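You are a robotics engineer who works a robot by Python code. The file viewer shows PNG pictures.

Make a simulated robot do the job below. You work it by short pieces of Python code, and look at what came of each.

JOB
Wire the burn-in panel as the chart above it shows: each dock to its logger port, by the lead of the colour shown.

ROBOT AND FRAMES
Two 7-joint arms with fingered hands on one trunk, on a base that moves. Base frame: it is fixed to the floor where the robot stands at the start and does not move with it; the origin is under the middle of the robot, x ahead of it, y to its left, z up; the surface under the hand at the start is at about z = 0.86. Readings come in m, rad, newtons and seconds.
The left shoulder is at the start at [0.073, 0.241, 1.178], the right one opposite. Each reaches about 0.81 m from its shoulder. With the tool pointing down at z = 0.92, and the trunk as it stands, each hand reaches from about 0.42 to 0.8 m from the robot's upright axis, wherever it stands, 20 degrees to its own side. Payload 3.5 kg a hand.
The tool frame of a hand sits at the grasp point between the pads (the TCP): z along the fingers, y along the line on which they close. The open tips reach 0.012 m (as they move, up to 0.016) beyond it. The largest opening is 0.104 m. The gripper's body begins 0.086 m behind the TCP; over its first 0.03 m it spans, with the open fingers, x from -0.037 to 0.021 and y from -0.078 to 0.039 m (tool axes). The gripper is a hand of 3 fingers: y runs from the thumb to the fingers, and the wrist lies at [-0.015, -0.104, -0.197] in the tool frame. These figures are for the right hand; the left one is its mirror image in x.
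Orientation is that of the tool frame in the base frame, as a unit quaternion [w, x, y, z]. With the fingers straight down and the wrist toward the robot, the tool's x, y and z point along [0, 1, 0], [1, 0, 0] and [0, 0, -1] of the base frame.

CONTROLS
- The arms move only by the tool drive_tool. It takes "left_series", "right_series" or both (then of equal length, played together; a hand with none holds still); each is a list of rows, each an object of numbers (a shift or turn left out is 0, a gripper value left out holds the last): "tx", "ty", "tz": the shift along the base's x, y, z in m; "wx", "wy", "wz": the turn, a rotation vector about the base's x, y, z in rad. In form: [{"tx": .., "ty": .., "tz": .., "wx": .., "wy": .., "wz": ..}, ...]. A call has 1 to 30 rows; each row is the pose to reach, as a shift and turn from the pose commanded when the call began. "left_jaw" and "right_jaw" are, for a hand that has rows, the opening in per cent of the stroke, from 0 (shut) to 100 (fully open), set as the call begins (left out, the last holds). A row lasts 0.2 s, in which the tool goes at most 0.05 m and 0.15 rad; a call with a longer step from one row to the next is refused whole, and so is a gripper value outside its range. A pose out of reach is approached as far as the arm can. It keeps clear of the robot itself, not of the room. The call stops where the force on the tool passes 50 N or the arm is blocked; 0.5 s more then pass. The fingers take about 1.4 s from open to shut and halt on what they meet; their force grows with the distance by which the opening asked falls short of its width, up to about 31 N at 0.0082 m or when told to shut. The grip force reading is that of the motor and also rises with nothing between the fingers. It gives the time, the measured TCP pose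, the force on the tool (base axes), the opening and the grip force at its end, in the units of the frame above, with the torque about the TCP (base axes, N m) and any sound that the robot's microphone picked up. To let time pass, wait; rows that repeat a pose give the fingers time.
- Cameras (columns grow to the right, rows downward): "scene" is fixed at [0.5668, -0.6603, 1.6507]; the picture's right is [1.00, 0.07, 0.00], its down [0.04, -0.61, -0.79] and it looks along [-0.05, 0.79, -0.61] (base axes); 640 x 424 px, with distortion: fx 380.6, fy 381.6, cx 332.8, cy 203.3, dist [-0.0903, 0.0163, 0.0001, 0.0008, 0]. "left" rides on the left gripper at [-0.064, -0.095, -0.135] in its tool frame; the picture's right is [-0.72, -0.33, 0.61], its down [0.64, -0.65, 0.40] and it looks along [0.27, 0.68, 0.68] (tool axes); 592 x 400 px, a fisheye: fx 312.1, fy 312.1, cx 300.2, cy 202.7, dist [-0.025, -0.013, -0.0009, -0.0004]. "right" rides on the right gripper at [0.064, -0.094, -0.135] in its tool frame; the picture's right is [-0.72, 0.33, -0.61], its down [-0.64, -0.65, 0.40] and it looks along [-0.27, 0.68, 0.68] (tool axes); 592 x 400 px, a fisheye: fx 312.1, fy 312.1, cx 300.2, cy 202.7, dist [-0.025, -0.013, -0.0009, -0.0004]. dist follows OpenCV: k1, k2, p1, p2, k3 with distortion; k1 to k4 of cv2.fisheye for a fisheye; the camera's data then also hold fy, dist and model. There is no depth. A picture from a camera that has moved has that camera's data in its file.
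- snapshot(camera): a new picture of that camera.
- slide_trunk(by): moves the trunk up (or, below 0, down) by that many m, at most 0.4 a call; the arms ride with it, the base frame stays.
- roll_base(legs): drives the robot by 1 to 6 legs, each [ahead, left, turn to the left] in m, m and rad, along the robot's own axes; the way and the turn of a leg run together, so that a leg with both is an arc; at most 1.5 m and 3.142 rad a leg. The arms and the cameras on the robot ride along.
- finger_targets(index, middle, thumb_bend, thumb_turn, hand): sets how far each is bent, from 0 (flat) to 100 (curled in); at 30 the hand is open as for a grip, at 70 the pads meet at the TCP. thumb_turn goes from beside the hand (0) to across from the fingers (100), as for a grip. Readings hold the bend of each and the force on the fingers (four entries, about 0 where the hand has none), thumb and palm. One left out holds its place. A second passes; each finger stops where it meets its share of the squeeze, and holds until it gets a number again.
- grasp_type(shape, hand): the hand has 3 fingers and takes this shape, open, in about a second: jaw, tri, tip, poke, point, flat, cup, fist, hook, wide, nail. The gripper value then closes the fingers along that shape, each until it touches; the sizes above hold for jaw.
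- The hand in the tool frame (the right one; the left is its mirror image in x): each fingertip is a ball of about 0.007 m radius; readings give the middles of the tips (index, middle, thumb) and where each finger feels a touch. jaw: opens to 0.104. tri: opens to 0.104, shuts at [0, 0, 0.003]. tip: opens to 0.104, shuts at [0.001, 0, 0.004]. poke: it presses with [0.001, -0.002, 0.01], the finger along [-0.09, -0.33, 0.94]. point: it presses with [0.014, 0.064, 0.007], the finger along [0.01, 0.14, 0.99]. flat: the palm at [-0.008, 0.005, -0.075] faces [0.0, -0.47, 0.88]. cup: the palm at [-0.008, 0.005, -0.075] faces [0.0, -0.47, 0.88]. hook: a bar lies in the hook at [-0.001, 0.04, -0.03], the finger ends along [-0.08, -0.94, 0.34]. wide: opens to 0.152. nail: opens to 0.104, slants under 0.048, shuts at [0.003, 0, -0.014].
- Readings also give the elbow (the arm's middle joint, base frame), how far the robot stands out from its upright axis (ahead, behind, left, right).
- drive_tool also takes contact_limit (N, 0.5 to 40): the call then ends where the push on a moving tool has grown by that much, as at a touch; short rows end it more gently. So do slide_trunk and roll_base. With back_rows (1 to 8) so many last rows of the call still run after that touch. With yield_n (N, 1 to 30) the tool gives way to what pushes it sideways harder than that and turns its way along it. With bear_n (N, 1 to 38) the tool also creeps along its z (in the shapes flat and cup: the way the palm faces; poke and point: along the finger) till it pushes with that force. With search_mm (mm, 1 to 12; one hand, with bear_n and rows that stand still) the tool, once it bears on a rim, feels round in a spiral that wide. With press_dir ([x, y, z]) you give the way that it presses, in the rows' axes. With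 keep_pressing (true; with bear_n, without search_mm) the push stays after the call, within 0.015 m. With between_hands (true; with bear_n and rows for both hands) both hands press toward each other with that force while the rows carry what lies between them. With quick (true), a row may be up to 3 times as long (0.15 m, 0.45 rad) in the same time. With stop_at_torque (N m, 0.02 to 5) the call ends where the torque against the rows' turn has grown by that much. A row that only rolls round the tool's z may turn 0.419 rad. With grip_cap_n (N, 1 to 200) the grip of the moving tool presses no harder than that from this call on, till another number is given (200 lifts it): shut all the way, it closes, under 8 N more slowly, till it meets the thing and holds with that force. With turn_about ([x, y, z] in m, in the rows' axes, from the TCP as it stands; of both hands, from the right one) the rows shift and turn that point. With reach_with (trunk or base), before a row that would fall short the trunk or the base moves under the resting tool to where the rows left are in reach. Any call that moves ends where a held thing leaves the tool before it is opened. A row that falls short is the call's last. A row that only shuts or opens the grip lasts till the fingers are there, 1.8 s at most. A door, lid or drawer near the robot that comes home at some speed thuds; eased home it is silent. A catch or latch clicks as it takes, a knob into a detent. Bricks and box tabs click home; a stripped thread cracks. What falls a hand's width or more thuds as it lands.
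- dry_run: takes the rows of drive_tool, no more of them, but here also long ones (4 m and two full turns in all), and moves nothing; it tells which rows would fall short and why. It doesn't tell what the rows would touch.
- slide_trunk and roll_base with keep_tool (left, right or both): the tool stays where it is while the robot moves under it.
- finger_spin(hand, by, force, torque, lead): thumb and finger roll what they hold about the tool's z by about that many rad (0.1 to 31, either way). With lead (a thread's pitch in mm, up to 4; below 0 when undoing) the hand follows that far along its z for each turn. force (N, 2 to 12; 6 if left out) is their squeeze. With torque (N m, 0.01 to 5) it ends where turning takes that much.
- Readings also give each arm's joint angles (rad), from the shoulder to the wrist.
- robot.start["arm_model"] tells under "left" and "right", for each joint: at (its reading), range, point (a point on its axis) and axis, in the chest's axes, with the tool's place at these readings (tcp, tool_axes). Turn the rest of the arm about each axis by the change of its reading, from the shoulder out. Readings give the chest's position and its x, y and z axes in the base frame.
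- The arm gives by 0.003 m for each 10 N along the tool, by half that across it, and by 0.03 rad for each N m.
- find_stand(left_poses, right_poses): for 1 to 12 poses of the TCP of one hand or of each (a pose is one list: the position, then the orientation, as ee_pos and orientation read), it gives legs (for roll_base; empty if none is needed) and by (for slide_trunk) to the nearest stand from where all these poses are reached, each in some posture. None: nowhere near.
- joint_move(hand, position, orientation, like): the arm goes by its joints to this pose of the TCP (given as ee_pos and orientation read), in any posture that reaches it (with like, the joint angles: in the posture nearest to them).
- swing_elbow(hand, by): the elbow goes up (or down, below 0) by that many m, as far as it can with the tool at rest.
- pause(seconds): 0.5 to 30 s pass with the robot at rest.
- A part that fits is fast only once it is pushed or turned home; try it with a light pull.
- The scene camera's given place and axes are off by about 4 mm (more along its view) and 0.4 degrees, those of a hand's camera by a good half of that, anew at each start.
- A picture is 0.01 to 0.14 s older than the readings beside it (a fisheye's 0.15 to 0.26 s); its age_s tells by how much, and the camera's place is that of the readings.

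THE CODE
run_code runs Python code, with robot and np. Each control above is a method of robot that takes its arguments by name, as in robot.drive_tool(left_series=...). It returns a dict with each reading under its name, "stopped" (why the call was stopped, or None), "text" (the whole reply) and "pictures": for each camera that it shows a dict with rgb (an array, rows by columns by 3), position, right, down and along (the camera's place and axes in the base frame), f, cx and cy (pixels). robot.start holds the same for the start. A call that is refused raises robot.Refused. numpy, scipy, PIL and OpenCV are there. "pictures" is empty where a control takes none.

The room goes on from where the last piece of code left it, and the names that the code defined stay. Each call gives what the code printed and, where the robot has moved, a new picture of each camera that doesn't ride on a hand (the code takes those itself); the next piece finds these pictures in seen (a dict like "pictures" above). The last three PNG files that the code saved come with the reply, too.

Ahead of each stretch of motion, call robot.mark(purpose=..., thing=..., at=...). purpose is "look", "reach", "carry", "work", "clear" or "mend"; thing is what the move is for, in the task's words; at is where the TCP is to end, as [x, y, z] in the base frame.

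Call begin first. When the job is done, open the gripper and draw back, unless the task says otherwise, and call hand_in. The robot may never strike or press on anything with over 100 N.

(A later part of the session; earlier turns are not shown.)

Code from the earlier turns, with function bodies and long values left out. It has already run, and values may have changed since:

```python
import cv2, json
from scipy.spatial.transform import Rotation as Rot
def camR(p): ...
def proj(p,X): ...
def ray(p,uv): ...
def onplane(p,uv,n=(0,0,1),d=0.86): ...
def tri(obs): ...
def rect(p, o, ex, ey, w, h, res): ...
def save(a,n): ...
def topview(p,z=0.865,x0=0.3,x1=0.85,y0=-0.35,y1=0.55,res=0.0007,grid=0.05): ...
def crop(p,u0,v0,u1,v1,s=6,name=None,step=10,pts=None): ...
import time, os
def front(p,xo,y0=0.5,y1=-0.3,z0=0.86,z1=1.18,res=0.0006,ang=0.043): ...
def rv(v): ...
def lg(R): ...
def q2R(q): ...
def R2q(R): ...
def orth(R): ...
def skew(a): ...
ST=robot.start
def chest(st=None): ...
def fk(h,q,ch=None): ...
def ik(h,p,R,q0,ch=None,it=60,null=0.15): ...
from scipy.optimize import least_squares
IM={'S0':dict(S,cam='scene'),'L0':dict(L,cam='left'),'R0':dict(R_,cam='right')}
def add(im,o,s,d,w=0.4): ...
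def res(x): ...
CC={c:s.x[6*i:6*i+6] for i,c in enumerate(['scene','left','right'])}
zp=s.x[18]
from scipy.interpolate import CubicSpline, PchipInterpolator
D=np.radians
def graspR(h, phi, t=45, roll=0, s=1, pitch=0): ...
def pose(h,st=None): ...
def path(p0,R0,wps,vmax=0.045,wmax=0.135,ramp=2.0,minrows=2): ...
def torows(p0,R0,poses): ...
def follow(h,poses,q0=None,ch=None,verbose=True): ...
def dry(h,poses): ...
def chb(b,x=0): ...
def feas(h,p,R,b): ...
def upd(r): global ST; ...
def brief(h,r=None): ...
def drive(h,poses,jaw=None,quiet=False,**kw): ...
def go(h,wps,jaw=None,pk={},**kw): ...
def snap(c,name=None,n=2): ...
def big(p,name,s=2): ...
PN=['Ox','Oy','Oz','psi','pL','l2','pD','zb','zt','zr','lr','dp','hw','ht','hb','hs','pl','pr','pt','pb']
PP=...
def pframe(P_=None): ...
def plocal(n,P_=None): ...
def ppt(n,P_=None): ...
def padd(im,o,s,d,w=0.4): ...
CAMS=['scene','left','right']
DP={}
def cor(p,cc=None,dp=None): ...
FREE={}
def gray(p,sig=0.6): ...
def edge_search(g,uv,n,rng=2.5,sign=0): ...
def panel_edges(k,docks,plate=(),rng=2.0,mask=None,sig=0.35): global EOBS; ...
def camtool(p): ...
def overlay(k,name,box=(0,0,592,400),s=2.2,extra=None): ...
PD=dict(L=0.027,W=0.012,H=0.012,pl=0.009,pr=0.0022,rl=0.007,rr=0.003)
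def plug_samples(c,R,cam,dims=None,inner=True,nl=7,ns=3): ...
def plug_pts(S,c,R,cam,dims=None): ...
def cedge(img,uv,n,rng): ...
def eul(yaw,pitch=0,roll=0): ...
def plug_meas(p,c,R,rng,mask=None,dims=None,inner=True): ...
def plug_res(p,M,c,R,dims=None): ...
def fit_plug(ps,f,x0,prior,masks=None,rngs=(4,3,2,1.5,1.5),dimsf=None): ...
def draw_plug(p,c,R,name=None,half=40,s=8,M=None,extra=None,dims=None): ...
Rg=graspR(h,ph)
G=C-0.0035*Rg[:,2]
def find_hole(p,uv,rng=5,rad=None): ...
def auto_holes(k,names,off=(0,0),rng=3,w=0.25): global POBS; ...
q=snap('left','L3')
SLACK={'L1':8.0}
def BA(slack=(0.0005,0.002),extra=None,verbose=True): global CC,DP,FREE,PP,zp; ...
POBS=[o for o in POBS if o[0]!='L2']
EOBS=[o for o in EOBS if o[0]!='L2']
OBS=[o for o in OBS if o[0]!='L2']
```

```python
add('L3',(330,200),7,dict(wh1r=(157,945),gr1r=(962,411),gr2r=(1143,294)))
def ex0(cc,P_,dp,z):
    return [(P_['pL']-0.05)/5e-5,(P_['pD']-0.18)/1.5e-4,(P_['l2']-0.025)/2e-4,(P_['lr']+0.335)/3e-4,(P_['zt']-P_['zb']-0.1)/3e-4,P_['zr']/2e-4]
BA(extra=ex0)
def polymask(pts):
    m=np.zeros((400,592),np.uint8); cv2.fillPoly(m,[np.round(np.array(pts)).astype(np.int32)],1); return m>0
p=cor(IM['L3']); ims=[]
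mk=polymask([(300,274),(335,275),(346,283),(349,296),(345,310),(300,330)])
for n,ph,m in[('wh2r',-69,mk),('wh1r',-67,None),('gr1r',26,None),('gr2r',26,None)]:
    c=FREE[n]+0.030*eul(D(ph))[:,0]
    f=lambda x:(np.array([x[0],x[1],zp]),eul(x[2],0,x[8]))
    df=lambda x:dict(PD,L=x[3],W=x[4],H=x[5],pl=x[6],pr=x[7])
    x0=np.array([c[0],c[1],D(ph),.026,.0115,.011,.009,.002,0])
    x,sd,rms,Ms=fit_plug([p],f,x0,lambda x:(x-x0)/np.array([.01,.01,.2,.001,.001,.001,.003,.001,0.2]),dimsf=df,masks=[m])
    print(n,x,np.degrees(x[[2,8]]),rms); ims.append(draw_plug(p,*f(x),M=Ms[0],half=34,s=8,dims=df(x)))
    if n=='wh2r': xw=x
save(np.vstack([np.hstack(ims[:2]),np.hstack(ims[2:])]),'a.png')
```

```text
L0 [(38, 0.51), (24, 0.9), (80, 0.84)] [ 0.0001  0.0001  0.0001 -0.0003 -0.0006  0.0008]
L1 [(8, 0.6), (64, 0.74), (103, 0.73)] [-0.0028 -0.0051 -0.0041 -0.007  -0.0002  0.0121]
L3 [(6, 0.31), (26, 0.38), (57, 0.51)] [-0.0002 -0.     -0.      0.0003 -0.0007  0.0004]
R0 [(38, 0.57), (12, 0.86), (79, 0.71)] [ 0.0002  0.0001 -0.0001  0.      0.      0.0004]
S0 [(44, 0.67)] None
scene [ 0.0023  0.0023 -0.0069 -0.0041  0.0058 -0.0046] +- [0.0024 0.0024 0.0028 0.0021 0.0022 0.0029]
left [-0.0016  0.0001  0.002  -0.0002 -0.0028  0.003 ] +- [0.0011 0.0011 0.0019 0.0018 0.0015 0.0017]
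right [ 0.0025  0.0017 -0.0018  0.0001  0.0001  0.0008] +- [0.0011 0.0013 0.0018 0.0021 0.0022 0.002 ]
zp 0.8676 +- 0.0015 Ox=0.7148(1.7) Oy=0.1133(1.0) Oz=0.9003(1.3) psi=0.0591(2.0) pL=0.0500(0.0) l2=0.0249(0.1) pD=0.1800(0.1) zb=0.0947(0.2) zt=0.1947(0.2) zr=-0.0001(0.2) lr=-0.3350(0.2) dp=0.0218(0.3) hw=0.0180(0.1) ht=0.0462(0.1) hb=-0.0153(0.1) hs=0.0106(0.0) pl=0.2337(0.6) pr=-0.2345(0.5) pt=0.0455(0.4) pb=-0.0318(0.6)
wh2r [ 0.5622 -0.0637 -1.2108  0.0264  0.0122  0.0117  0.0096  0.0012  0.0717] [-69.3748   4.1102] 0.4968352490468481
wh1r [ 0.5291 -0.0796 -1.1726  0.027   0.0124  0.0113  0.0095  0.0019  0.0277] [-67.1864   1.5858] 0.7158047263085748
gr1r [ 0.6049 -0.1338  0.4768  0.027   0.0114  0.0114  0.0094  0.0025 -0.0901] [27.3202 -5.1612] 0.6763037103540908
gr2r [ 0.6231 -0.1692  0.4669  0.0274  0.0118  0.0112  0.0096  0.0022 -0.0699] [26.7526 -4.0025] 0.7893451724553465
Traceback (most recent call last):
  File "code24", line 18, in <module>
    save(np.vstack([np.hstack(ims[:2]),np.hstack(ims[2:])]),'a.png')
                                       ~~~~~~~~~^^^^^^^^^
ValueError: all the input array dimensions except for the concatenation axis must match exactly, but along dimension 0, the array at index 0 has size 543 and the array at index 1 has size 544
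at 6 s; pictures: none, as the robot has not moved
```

```python
PD.update(L=0.027,W=0.012,H=0.0116,pl=0.0095,pr=0.002)
def crop(p,u0,v0,u1,v1,s=6,name=None,step=10,pts=None):
    a=p['rgb'] if isinstance(p,dict) else p
    M=np.array([[s,0,-u0*s],[0,s,-v0*s]],float)
    b=cv2.warpAffine(a,M,(int(round((u1-u0)*s)),int(round((v1-v0)*s))),flags=cv2.INTER_CUBIC)
    for u in range(int(np.ceil(u0/step)*step),int(u1),step):
        x=int((u-u0)*s);cv2.line(b,(x,0),(x,8),(0,255,255),1);cv2.putText(b,str(u),(x-12,20),0,0.38,(0,255,255),1)
    for v in range(int(np.ceil(v0/step)*step),int(v1),step):
        y=int((v-v0)*s);cv2.line(b,(0,y),(8,y),(0,255,255),1);cv2.putText(b,str(v),(10,y+4),0,0.38,(0,255,255),1)
    if pts is not None:
        for q in np.array(pts).reshape(-1,2):
            cv2.drawMarker(b,(int(round((q[0]-u0)*s)),int(round((q[1]-v0)*s))),(0,255,0),cv2.MARKER_CROSS,9,1)
    if name: save(b,name)
    return b
def path(p0,R0,wps,vmax=0.045,wmax=0.135,rin=2.0,rout=3.5,minrows=2,smooth=True):
    ps=np.array([p0]+[w[0] for w in wps],float); Rs=[R0]+[w[1] for w in wps]
    seg=np.array([max(np.linalg.norm(ps[i+1]-ps[i])/vmax,np.linalg.norm(lg(Rs[i+1]@Rs[i].T))/wmax,1e-3) for i in range(len(wps))])
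    s=np.r_[0,np.cumsum(seg)]; N=600
    ss=np.linspace(0,s[-1],N)
    if len(wps)>1:
        pp=PchipInterpolator(s,ps)(ss)
        qs=[Rot.from_matrix(Rs[0]).as_quat()]
        for R in Rs[1:]:
            q=Rot.from_matrix(R).as_quat(); qs.append(q if q@qs[-1]>0 else -q)
        RR=Rot.from_quat(PchipInterpolator(s,np.array(qs))(ss))
    else:
        u=ss/s[-1]; pp=ps[0]+u[:,None]*(ps[1]-ps[0]); RR=Rot.from_rotvec(u[:,None]*lg(Rs[1]@Rs[0].T))*Rot.from_matrix(Rs[0])
    c=np.maximum(np.linalg.norm(np.diff(pp,axis=0),axis=1)/vmax,(RR[1:]*RR[:-1].inv()).magnitude()/wmax)+1e-9
    cs=np.r_[0,np.cumsum(c)]; T=cs[-1]
    for n in range(minrows,200):
        k=min(1,n/(rin+rout+1e-9)); tt=np.linspace(0,n,2001)
        v=np.minimum(1,tt/max(rin*k,1e-6))*np.minimum(1,(n-tt)/max(rout*k,1e-6))**2+1e-9
        x=np.r_[0,np.cumsum((v[1:]+v[:-1])/2)]*n/2000
        if x[-1]>=T: break
    x*=T/x[-1]
    xs=np.interp(np.arange(1,n+1),tt,x); idx=np.interp(xs,cs,np.arange(N))
    out=[]
    for k in idx:
        i=min(int(k),N-2); f=k-i
        out.append((pp[i]*(1-f)+pp[i+1]*f,(Rot.from_rotvec((RR[i+1]*RR[i].inv()).as_rotvec()*f)*RR[i]).as_matrix()))
    return out
ZT=0.8616
h='left'; ph=-69.0
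Rg=graspR(h,ph); C=np.r_[xw[:2]-0.0135*eul(D(ph))[:2,0],ZT+0.007]; G=C-0.0035*Rg[:,2]; print(G)
robot.mark(purpose='reach',thing='white lead, first plug',at=G.tolist())
p0,R0=pose(h)
pa=path(p0,R0,[(G+[0,0,0.006],Rg)],vmax=0.005,rin=0,rout=0)+[(G+[0,0,0.006-0.0015*i],Rg) for i in range(1,8)]
drive(h,pa,contact_limit=2.5)
pl=snap('left','L4'); pr=snap('right','R4')
crop(pl,240,180,420,360,6,'a.png'); crop(pr,60,260,180,380,7,'b.png');
```

```text
[ 0.5565 -0.0488  0.8711]
t=8.5 stop=stopped in row 11 (left hand): the force on the tool changed by as much as was asked; the commanded pose now lies on the row's line, as far along as the tool got p=[ 0.5566 -0.0487  0.8723] F=[0.1, 0.0, 1.2] T=[-0.01, 0.01, 0.01] w=0.0284 g=0.1 ff=[0.0, 0.0, 0.1, 0.0, 0.5, 0.0]
   tips [[0.0001, 0.0213, 0.0041], [0.0094, -0.0047, -0.0472], [0.0003, -0.0225, 0.0027]] q [1.218, 0.363, -1.56, 1.737, 0.155, -1.066, 2.335]
    left_touch: [-, -, [0.0048, -0.024, 0.0114]] | left joints allow a turn about the tool's z of: [6.109, -2.443] | stopped in row 11 (left hand): the force on the tool changed by as much as was asked; the commanded pose now lies on the row's line, as far along as the tool got
at 9 s; pictures: scene, a.png, b.png
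```

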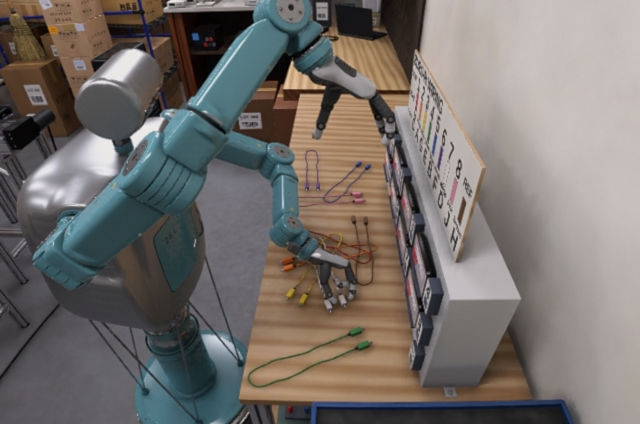

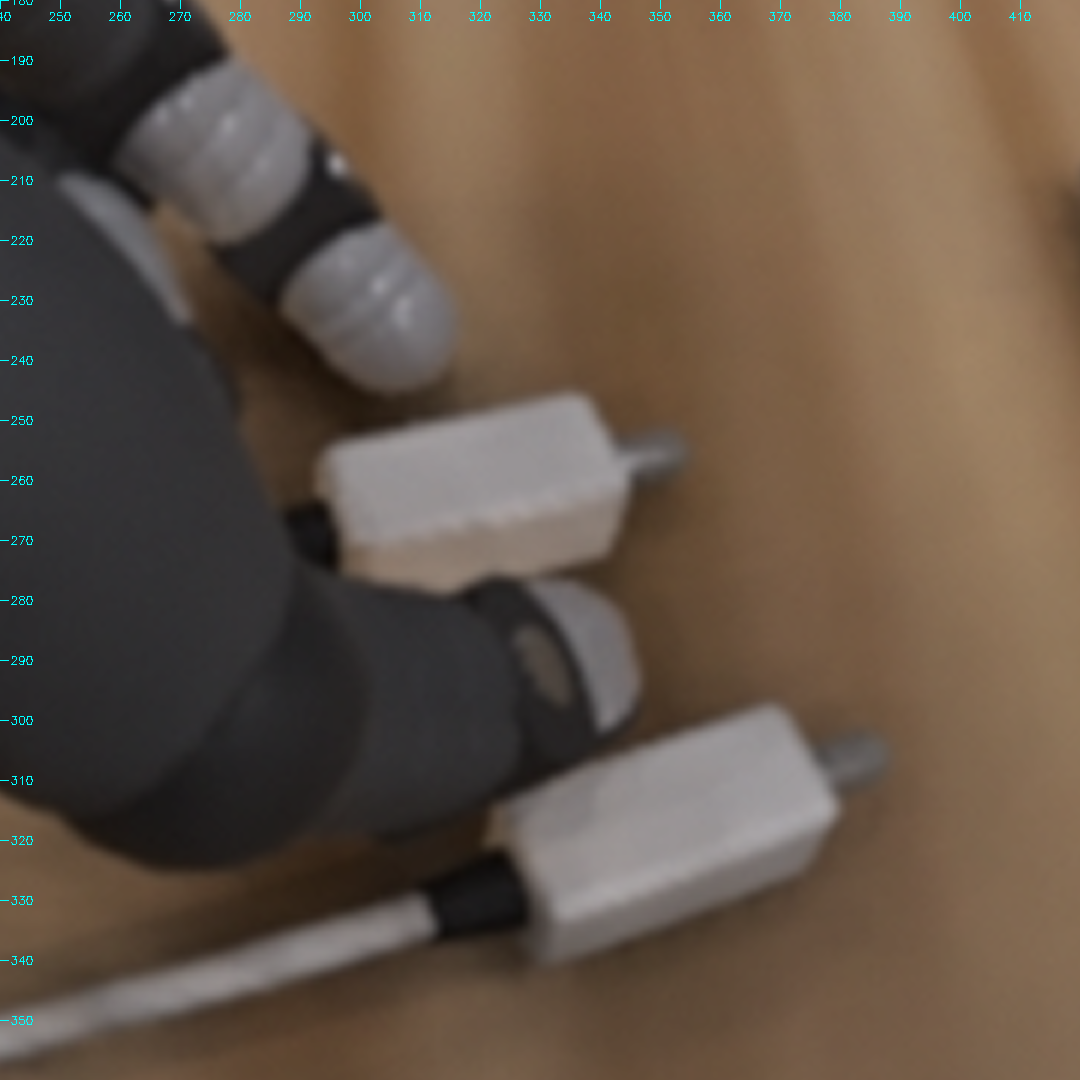

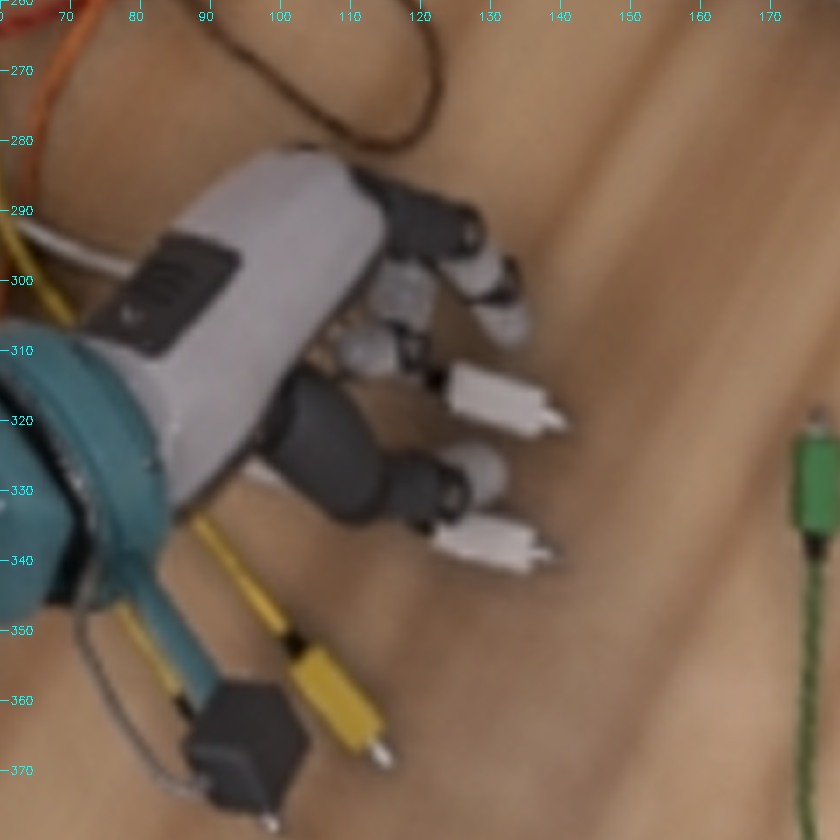

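```python
ZT=0.861
r=upd(robot.drive_tool(left_series=[dict(tz=0.0)],left_jaw=0)); brief(h); print(ST['left_bend'])
pl=snap('left','L5'); pr=snap('right','R5')
crop(pl,240,180,420,360,6,'a.png'); crop(pr,60,260,180,380,7,'b.png');
```

```text
t=9.8 stop=None p=[ 0.5567 -0.0487  0.8722] F=[-0.1, 0.5, 0.5] T=[0.01, -0.01, 0.0] w=0.0091 g=13.6 ff=[18.5, 0.0, 0.0, 0.0, 18.6, 0.0]
   tips [[-0.0009, 0.0093, 0.0044], [0.009, -0.0041, -0.0504], [0.0, -0.0117, 0.0035]] q [1.218, 0.363, -1.56, 1.735, 0.154, -1.066, 2.335]
    left_mean force: [-0.05, 0.22, 0.36] | left_touch: [[-0.0005, 0.0054, 0.0037], -, [-0.0004, -0.008, 0.0026]] | right_mean force: [-0.08, -0.12, -0.23] | left joints allow a turn about the tool's z of: [6.109, -2.443]
[68.0, 94.0, 66.0, 100.0]
at 11 s; pictures: scene, a.png, b.png
```

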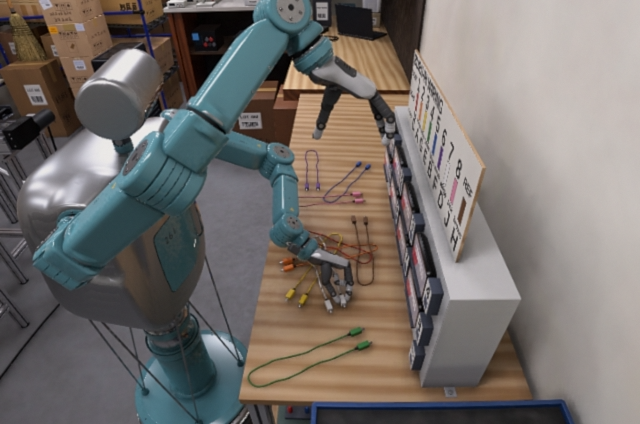

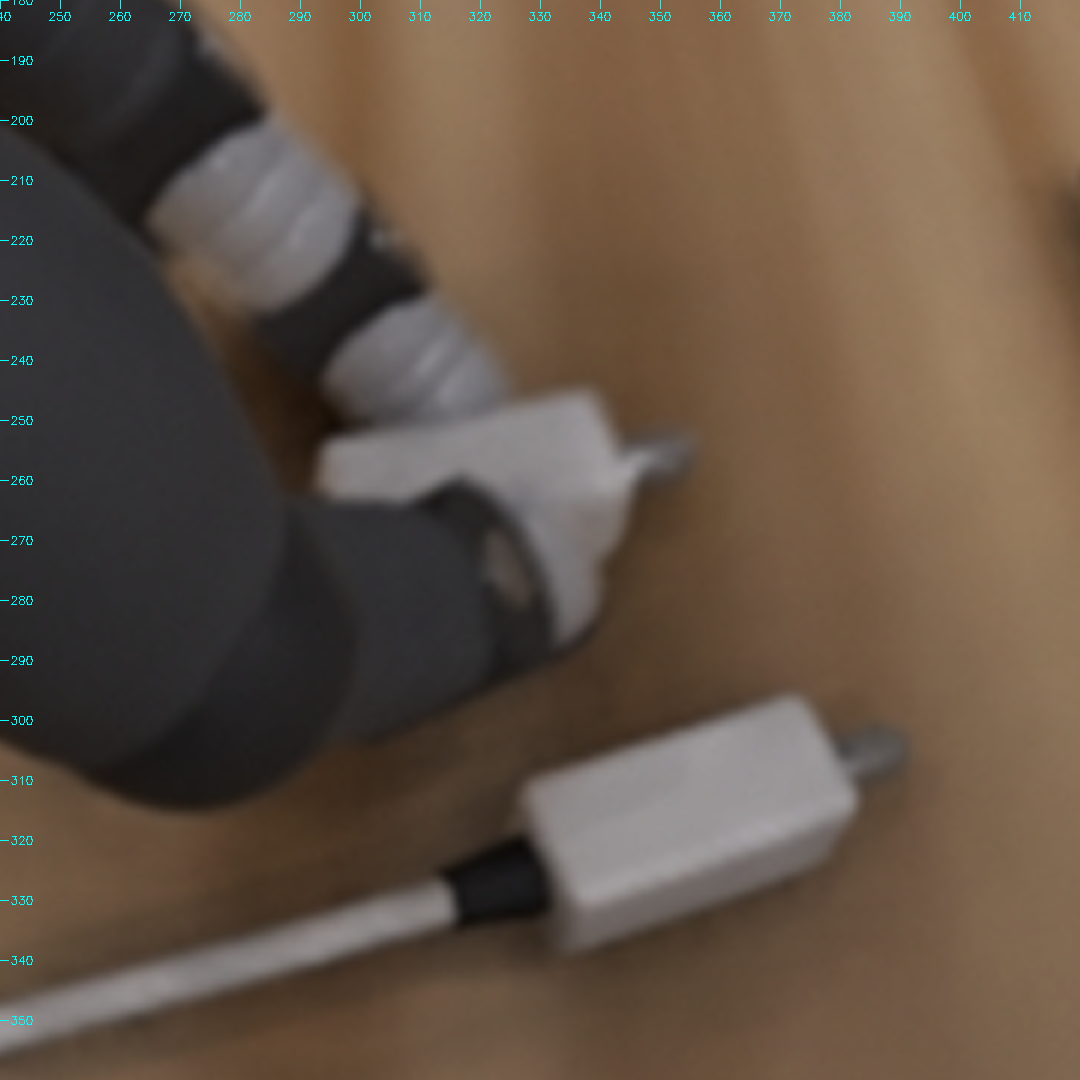

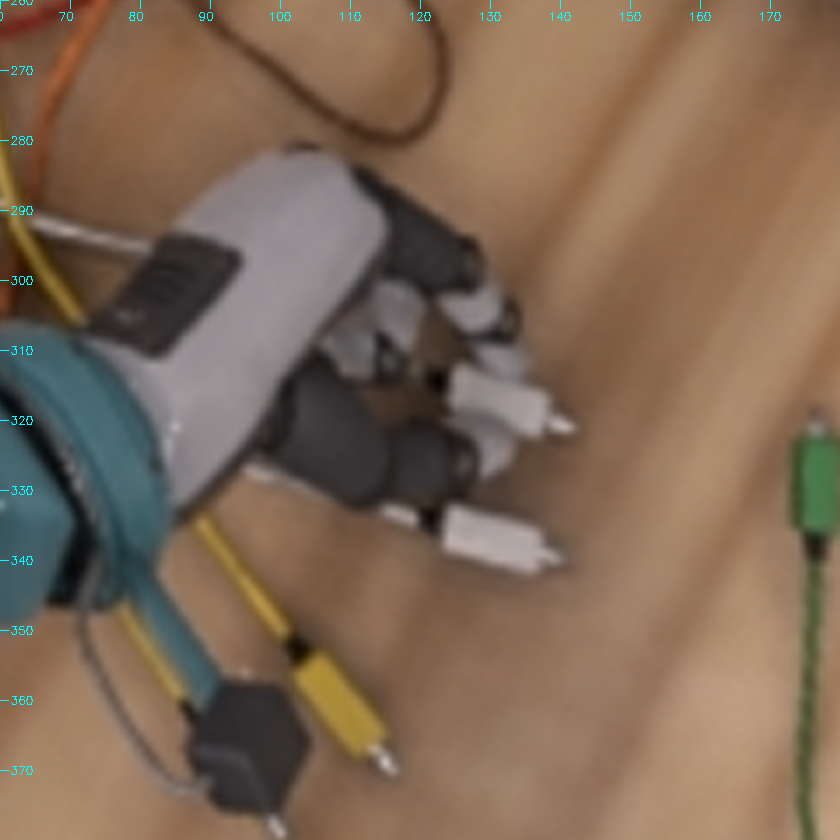

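```python
ps=snap('scene','S5')
a=crop(IM['S2'],260,140,400,400,4.2,step=20); b=crop(ps,260,140,400,400,4.2,step=20); save(np.hstack([a,b]),'a.png')
a=crop(IM['R0'],0,170,220,400,3,step=20); b=crop(pr,0,170,220,400,3,step=20); save(np.hstack([a,b]),'b.png')
big(pl,'c.png')
```

```text
at 11 s; pictures: a.png, b.png, c.png
```

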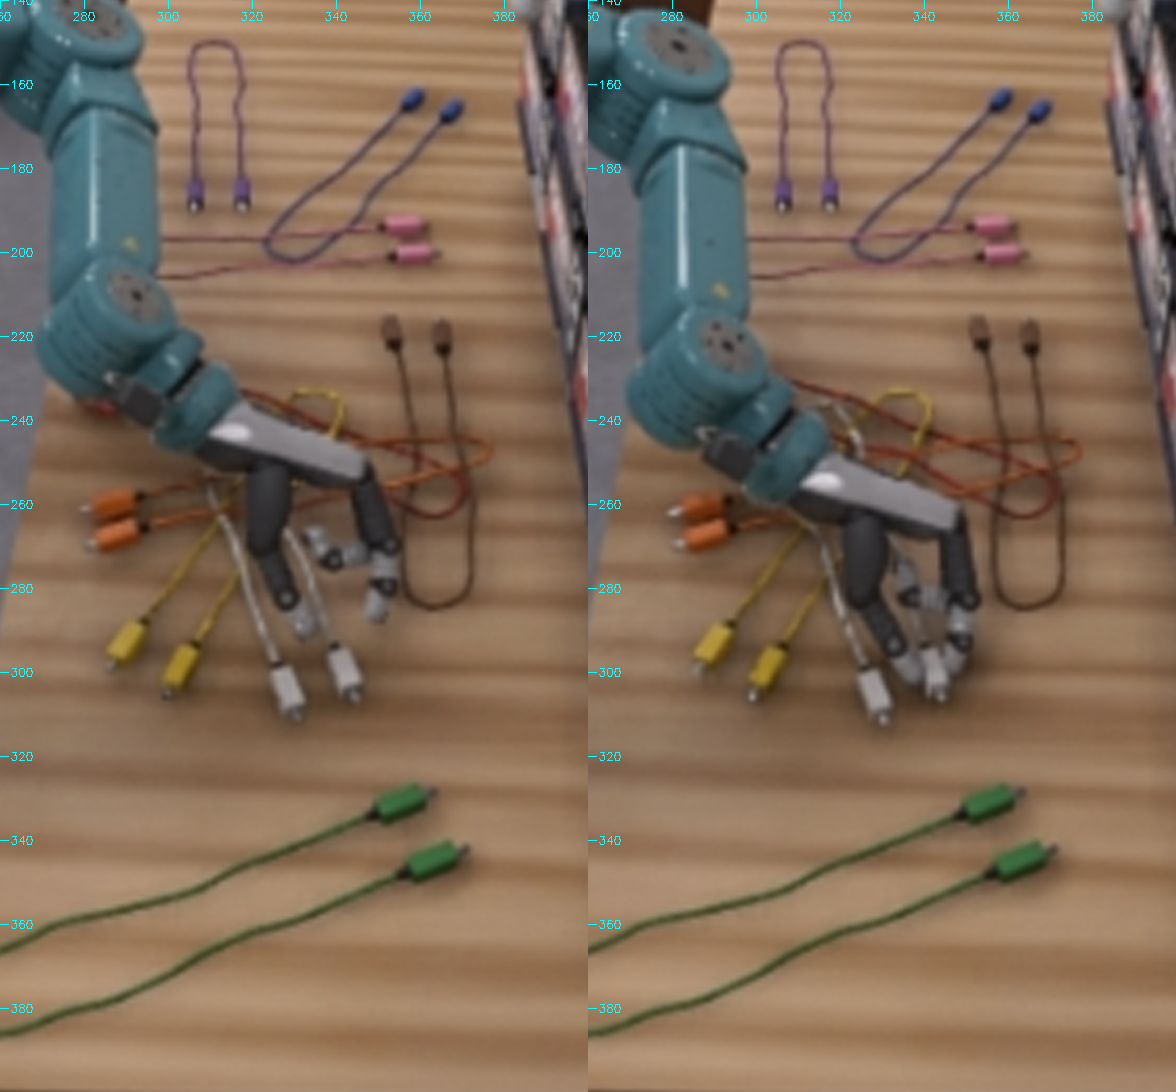

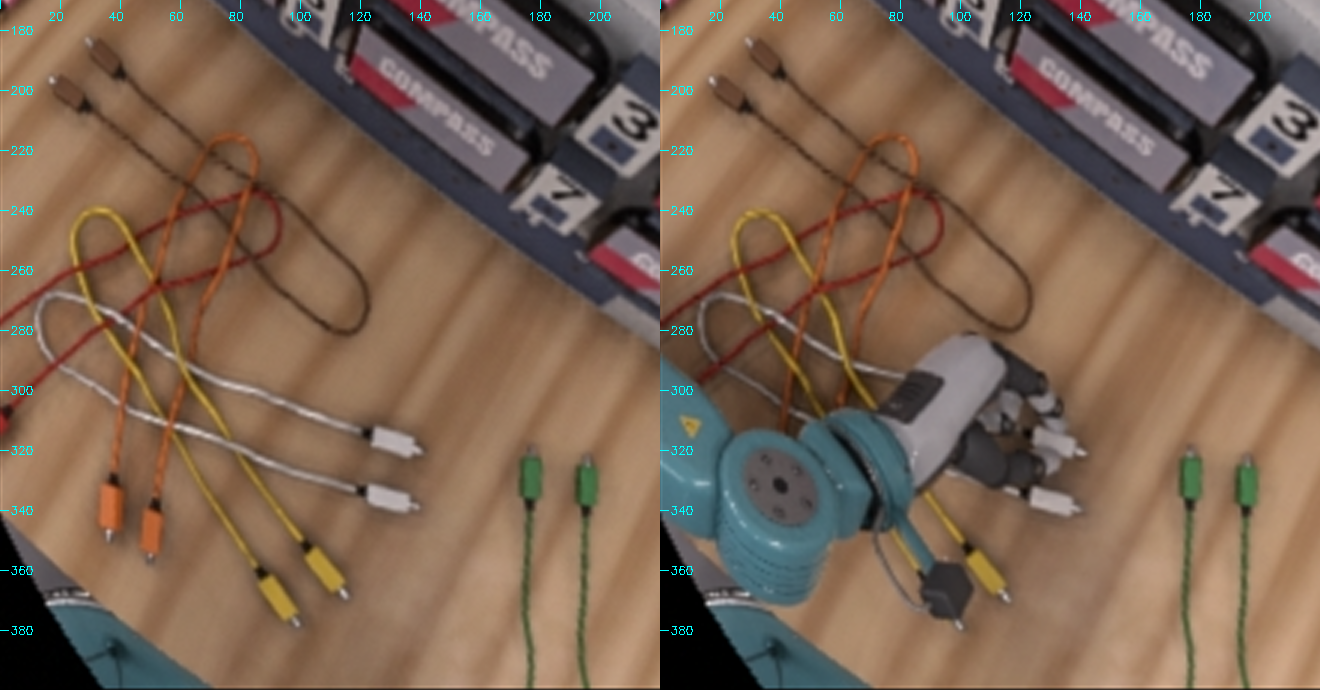

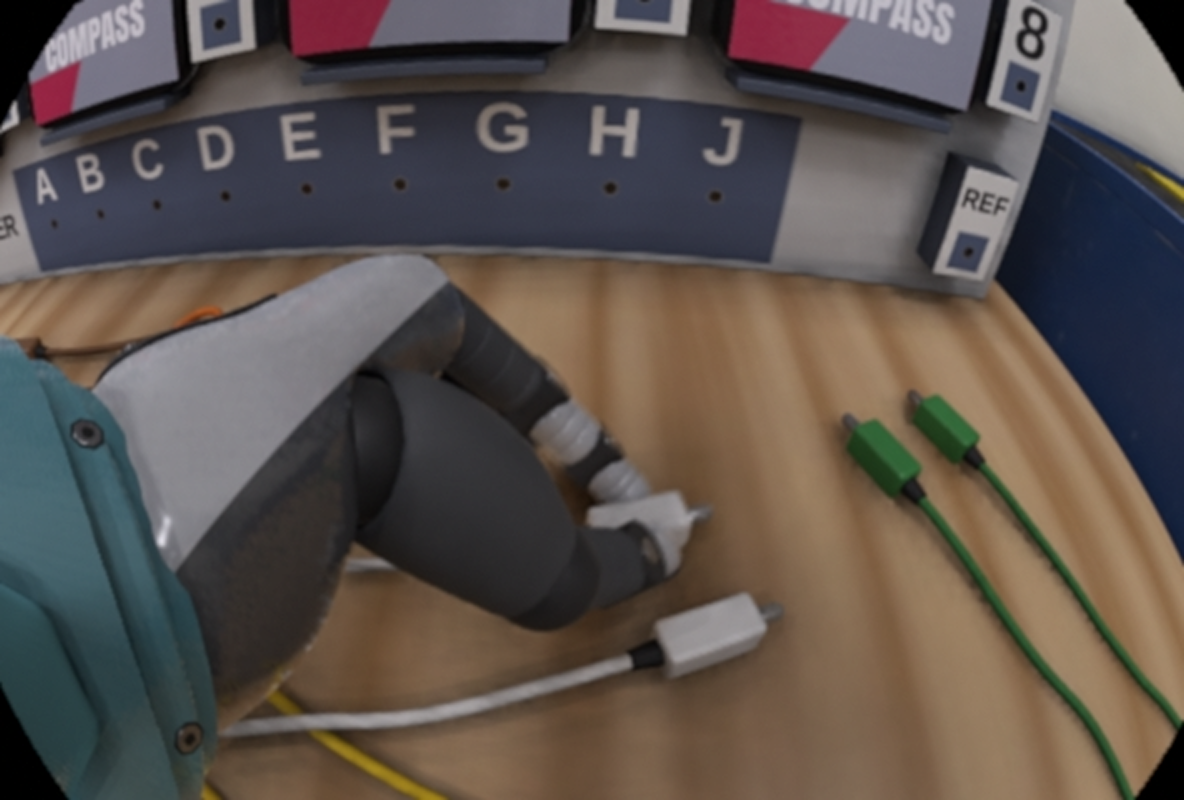

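```python
import re
for k in['L4','L5']:
    DP[k]=DP['L3'].copy(); auto_holes(k,list('ABCDEFGHJ')+['6','8','REF'],rng=4)
SLACK['L4']=2
def ex1(cc,P_,dp,z): return ex0(cc,P_,dp,z)+[(z-0.8667)/0.0007]
BA(extra=ex1,verbose=False); panel_edges('L5',['6','8','REF']); BA(extra=ex1)
def nomcam(h):
    ks=[k for k in IM if IM[k]['cam']==h and 'st' in IM[k] and k not in('L1',)]
    t=np.mean([camtool(IM[k])[0] for k in ks],0); R=orth(np.mean([camtool(IM[k])[1] for k in ks],0)); return t,R
print(nomcam('left'),nomcam('right'))
tL,RL=nomcam('left'); NOM={'left':(tL,RL),'right':nomcam('right')}
def toolpic(p):
    t,R=NOM[p['cam']]; q=dict(p,position=t,right=R[0],down=R[1],along=R[2],name=None); return cor(q)
def toolpose(p):
    # tool pose in the world that goes with a (corrected) picture
    q=toolpic(p); R=camR(p).T@camR(q); return p['position']-R@q['position'],R
def touches(h,st=None):
    st=st or ST
    m=re.search(h+r'_touch: (.*)',st['text'])
    return eval(m.group(1).replace('-,','None,').replace(', -]',', None]')) if m else None
def plugR0(h,t=45): return graspR(h,0,t).T
THUMB={'left':polymask([(270,261),(310,261),(318,258),(327,259),(337,266),(341,273),(343,285),(335,300),(270,320)])}
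def inhand(p,prior=None,t=45,show=None,sig=(1.5,5,3),mask=None,x0=None):
    h=p['cam']; q=toolpic(p); R0=plugR0(h,t); tc=touches(h,p['st']); mid=(np.array(tc[0])+np.array(tc[2]))/2
    pr=np.zeros(3) if prior is None else np.array(prior)
    # x: along (contact to front face), lateral and up offsets of the axis at the contact, yaw, pitch, roll
    def f(x):
        R=R0@eul(*x[3:6]); return mid+R@x[:3],R
    xp=np.r_[0.0135,0,-0.003,pr]
    x,sd,rms,Ms=fit_plug([q],f,xp if x0 is None else x0,lambda x:(x-xp)/np.r_[0.004,0.0002,0.002,D(np.array(sig))],masks=[THUMB[h] if mask is None else mask],rngs=(5,4,3,2,1.5,1.5))
    c,R=f(x); print('in hand: mm',np.round(x[:3]*1e3,2),'deg',np.round(np.degrees(x[3:]),1),'sd',np.round(sd[:3]*1e3,2),np.round(np.degrees(sd[3:]),1),'rms %.2f n %d'%(rms,len(Ms[0])),'tip',c+R[:,0]*PD['pl'])
    im=draw_plug(q,c,R,show,half=40,s=8,M=Ms[0],extra=[mid])
    return c,R,x,im
# plug on the table in L4, in the tool frame
p=cor(IM['L4']); f=lambda x:(np.array([x[0],x[1],0.8667]),eul(x[2],0,0))
x,sd,rms,Ms=fit_plug([p],f,xw[:3],lambda x:(x-xw[:3])/np.array([.01,.01,.2]),masks=[polymask([(280,274),(335,274),(346,283),(349,296),(345,310),(280,330)])])
tp,tR=toolpose(p); print(x,np.degrees(x[2]),rms,'tool',tp,ST['left_ee_pos']); c4=tR.T@(f(x)[0]-tp); R4=tR.T@f(x)[1]; print(c4,np.degrees(Rot.from_matrix(plugR0('left').T@R4).as_euler('ZYX')),plugR0('left').T@c4)
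a=draw_plug(p,*f(x),M=Ms[0])
c,R,xh,b=inhand(IM['L5']); print(plugR0('left').T@c)
save(np.hstack([a,b]),'a.png')
```

```text
L0 [(38, 0.52), (24, 0.89), (80, 0.85)] [ 0.0001  0.0002  0.0001 -0.0005 -0.0003  0.0007]
L1 [(8, 0.61), (64, 0.74), (103, 0.73)] [-0.003  -0.0046 -0.0041 -0.0075  0.0004  0.012 ]
L3 [(6, 0.31), (26, 0.37), (57, 0.51)] [-0.0003  0.0004 -0.0001 -0.0006 -0.0001  0.0003]
L4 [(24, 0.21)] [ 0.0002 -0.0004  0.0003  0.0005 -0.001   0.0001]
L5 [(24, 0.43), (37, 0.57)] [ 0.     -0.0004  0.      0.0012 -0.0006  0.0005]
R0 [(38, 0.55), (12, 0.87), (79, 0.71)] [ 0.0002  0.0002 -0.     -0.0001  0.0001  0.0005]
S0 [(44, 0.67)] None
scene [ 0.0022  0.0025 -0.0072 -0.0045  0.0062 -0.0042] +- [0.0024 0.0024 0.0028 0.002  0.0022 0.0029]
left [-0.0014 -0.0001  0.0026  0.0003 -0.0027  0.0037] +- [0.001  0.001  0.0015 0.0017 0.0014 0.0015]
right [ 0.0024  0.002  -0.0012 -0.0002  0.0003  0.0011] +- [0.001  0.0012 0.0016 0.0021 0.0021 0.002 ]
zp 0.8668 +- 0.0006 Ox=0.7151(1.5) Oy=0.1129(1.0) Oz=0.8997(0.9) psi=0.0582(1.8) pL=0.0500(0.0) l2=0.0249(0.1) pD=0.1800(0.1) zb=0.0947(0.1) zt=0.1947(0.2) zr=-0.0001(0.1) lr=-0.3351(0.2) dp=0.0218(0.3) hw=0.0180(0.1) ht=0.0462(0.1) hb=-0.0153(0.1) hs=0.0107(0.0) pl=0.2337(0.6) pr=-0.2345(0.4) pt=0.0455(0.4) pb=-0.0319(0.6)
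(array([-0.0634, -0.0959, -0.1343]), array([[-0.7198, -0.3252,  0.6133],
       [ 0.6401, -0.6528,  0.4051],
       [ 0.2686,  0.6841,  0.6781]])) (array([ 0.0643, -0.0931, -0.1352]), array([[-0.7195,  0.3237, -0.6144],
       [-0.6393, -0.6542,  0.404 ],
       [-0.2712,  0.6835,  0.6777]]))
[ 0.5624 -0.0642 -1.2216] -69.99436407619615 1.0112382455826723 tool [ 0.5555 -0.0485  0.8719] [0.5567, -0.0487, 0.8722]
[-0.0085  0.0007  0.0158] [-1.337  -0.1095  0.0973] [ 0.0172  0.0007 -0.0052]
in hand: mm [13.66  0.09 -0.02] deg [0.6 3.4 0.9] sd [0.16 0.19 0.3 ] [0.8 1.1 1.5] rms 1.00 n 22 tip [-0.0158 -0.001   0.0205]
[ 0.0162 -0.0011 -0.0027]
at 11 s; pictures: a.png
```

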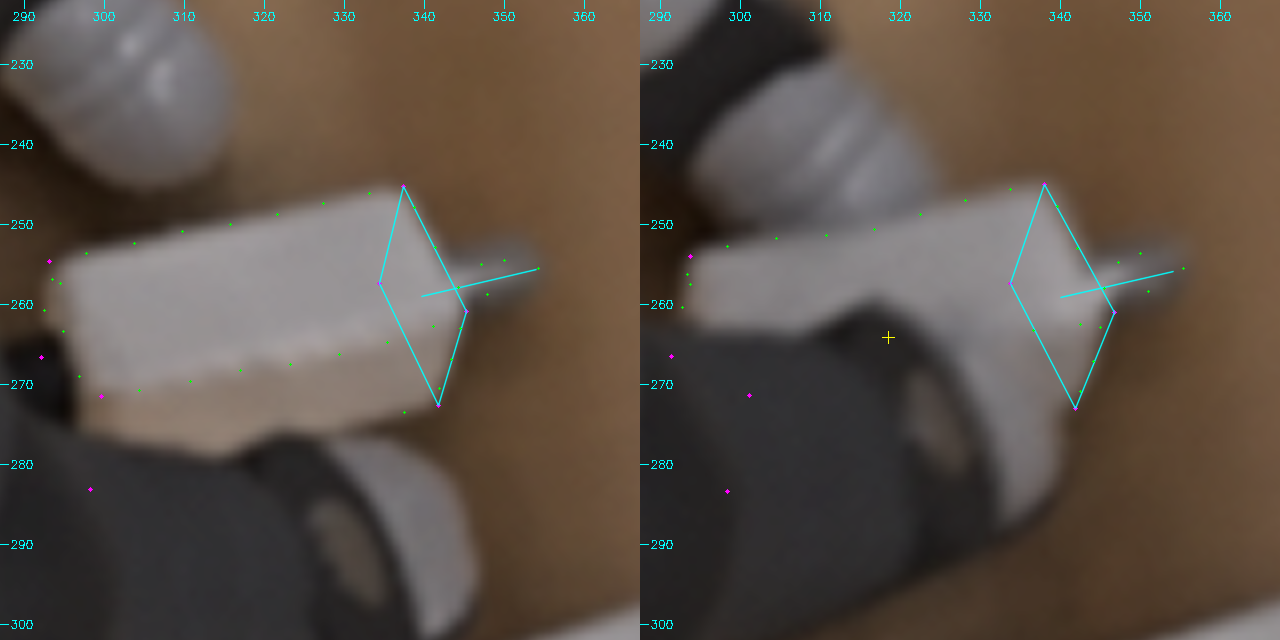

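```python
NOM['left']=(np.array([-0.0637,-0.0952,-0.1348]),NOM['left'][1])
def toolcam(h,cc=None):
    t,R=NOM[h]; q=dict(IM['L0' if h=='left' else 'R0'],position=t,right=R[0],down=R[1],along=R[2],name=None); return cor(q,cc)
uvF=proj(toolpic(IM['L5']),c); print(uvF)
HE={'left':[('line',np.array([0,-0.0013,-0.00545]),np.array([340.1,259.0]),0.5),('pt',np.array([0.0001,0.0213,0.0041]),np.array([305.5,234.0]),2.0)],'right':[]}
def he_res(cc):
    r=[]
    for hh in HE:
        if not HE[hh]: continue
        q=toolcam(hh,cc); R0=plugR0(hh)
        for t,X,uv,w in HE[hh]:
            if t=='pt': r+=list((proj(q,X)-uv)/w)
            else:
                a,b=proj(q,np.array([R0@(X+[0.012,0,0]),R0@(X+[0.02,0,0])])); d=(b-a)/np.linalg.norm(b-a); e=uv-a; r.append((e[0]*d[1]-e[1]*d[0])/w)
    return r
def ex2(cc,P_,dp,z): return ex1(cc,P_,dp,z)+he_res(cc)
BA(extra=ex2); print(he_res(CC))
c,R,xh,b=inhand(IM['L5']); print(plugR0('left').T@c)
def ins_pose(n,c,R,gap,roll=0,h='left'):
    # tool pose that puts the pin's end `gap` before socket n, in line with it
    O,A=pframe(); hs=1 if h=='right' else -1
    Rn=graspR(h,np.degrees(PP['psi']),roll=roll)
    a=Rn@R[:,0]; w=np.cross(a,A[0]); Rt=rv(w/max(np.linalg.norm(w),1e-9)*np.arcsin(np.linalg.norm(w)))@Rn
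    return ppt(n)-A[0]*gap-Rt@(c+R[:,0]*PD['pl']),Rt
h='left'; Pi,Ri=ins_pose('D',c,R,0.012); p0,R0=pose(h); print(Pi)
pa=path(p0,R0,[(p0+[0,0,0.03],R0),((p0+Pi)/2+[-0.01,0,0.045],graspR(h,-33)),(Pi-0.025*pframe()[1][0]+[0,0,0.008],Ri),(Pi,Ri)],vmax=0.03); print(len(pa)); follow(h,pa); dry(h,pa+[ins_pose('D',c,R,-0.01)])
```

```text
[340.4723 260.4995]
L0 [(38, 0.53), (24, 0.88), (80, 0.85)] [0.0004 0.     0.0002 0.0001 0.0003 0.0006]
L1 [(8, 0.61), (64, 0.74), (103, 0.73)] [-0.0031 -0.0047 -0.0041 -0.0073  0.0001  0.0119]
L3 [(6, 0.33), (26, 0.38), (57, 0.51)] [-0.0004  0.0003 -0.0001 -0.0004 -0.0004  0.0002]
L4 [(24, 0.21)] [ 0.0001 -0.0005  0.0003  0.0007 -0.0013  0.    ]
L5 [(24, 0.43), (37, 0.58)] [-0.0001 -0.0005  0.      0.0015 -0.0009  0.0004]
R0 [(38, 0.55), (12, 0.89), (79, 0.72)] [ 0.0002  0.0003 -0.0001 -0.0003 -0.0001  0.0003]
S0 [(44, 0.67)] None
scene [ 0.0011  0.0025 -0.0077 -0.0045  0.0048 -0.0031] +- [0.0023 0.0024 0.0028 0.002  0.0021 0.0028]
left [-0.001   0.0018  0.0005 -0.0001 -0.0026  0.0036] +- [0.0008 0.0005 0.0011 0.0017 0.0014 0.0015]
right [ 0.002   0.0034 -0.0028 -0.0007 -0.0001  0.0007] +- [0.0009 0.001  0.0014 0.0021 0.0021 0.002 ]
zp 0.8669 +- 0.0006 Ox=0.7123(0.9) Oy=0.1126(0.8) Oz=0.8997(0.9) psi=0.0584(1.8) pL=0.0500(0.0) l2=0.0249(0.1) pD=0.1801(0.1) zb=0.0947(0.1) zt=0.1947(0.2) zr=-0.0001(0.1) lr=-0.3351(0.2) dp=0.0218(0.3) hw=0.0180(0.1) ht=0.0462(0.1) hb=-0.0153(0.1) hs=0.0107(0.0) pl=0.2338(0.6) pr=-0.2345(0.4) pt=0.0455(0.4) pb=-0.0319(0.6)
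[np.float64(0.54487645103886), np.float64(-0.23811444384935498), np.float64(0.030106947933830952)]
in hand: mm [14.11 -0.05 -2.34] deg [-1.6  0.1  0.9] sd [0.15 0.19 0.3 ] [0.9 1.2 1.6] rms 0.99 n 23 tip [-0.0154 -0.002   0.0215]
[ 0.0166 -0.0017 -0.0043]
[0.6712 0.1615 0.9039]
16
  max err 0.0000 min margin 0.20 end q [ 0.87 -0.19 -0.43  1.15 -0.8  -1.6   2.25] elbow [0.287 0.17  0.975]
every row is in reach
left fingertips at the last pose, as now bent (base frame): [[0.696, 0.173, 0.903], [0.644, 0.155, 0.939], [0.696, 0.15, 0.904]]
at 11 s; pictures: scene
```

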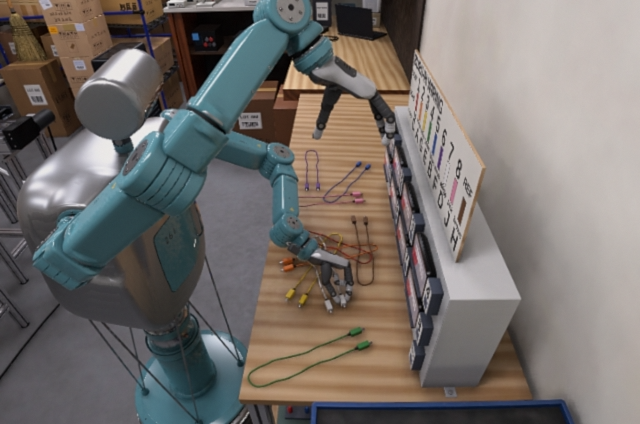

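```python
Pi,Ri=ins_pose('D',c,R,0.012,roll=12); p0,R0=pose(h); aP=pframe()[1][0]
robot.mark(purpose='carry',thing='white plug to logger port D',at=Pi.tolist())
pa=path(p0,R0,[(p0+[0,0,0.025],R0),((p0+Pi)/2+[-0.01,0,0.035],graspR(h,-33,roll=6)),(Pi-0.02*aP+[0,0,0.006],Ri),(Pi,Ri)],vmax=0.03)
drive(h,pa)
pl=snap('left','L6'); pr=snap('right','R6')
overlay('L6','a.png'); c6,R6,x6,b=inhand(pl,show='b.png'); crop(pr,0,100,220,400,4,'c.png');
```

```text
t=14.3 stop=None p=[0.6706 0.1614 0.904 ] F=[-0.3, -0.3, 0.4] T=[0.02, -0.04, 0.02] w=0.01 g=13.9 ff=[12.6, 0.0, 0.0, 0.1, 12.8, 0.0]
   tips [[-0.0032, 0.0094, 0.0042], [0.0089, -0.0028, -0.0592], [-0.0018, -0.013, 0.0017]] q [1.236, 0.236, -1.223, 1.278, 0.23, -1.723, 2.852]
    left_touch: [[-0.0023, 0.0046, 0.0042], -, [-0.0018, -0.0082, 0.003]] | left joints allow a turn about the tool's z of: [2.793, -1.396]
in hand: mm [12.93  0.05 -1.61] deg [ 0.7 -3.4 -2. ] sd [0.14 0.19 0.28] [0.9 1.3 1.5] rms 0.74 n 21 tip [-0.0178 -0.0015  0.0197]
at 15 s; pictures: scene, a.png, b.png, c.png
```

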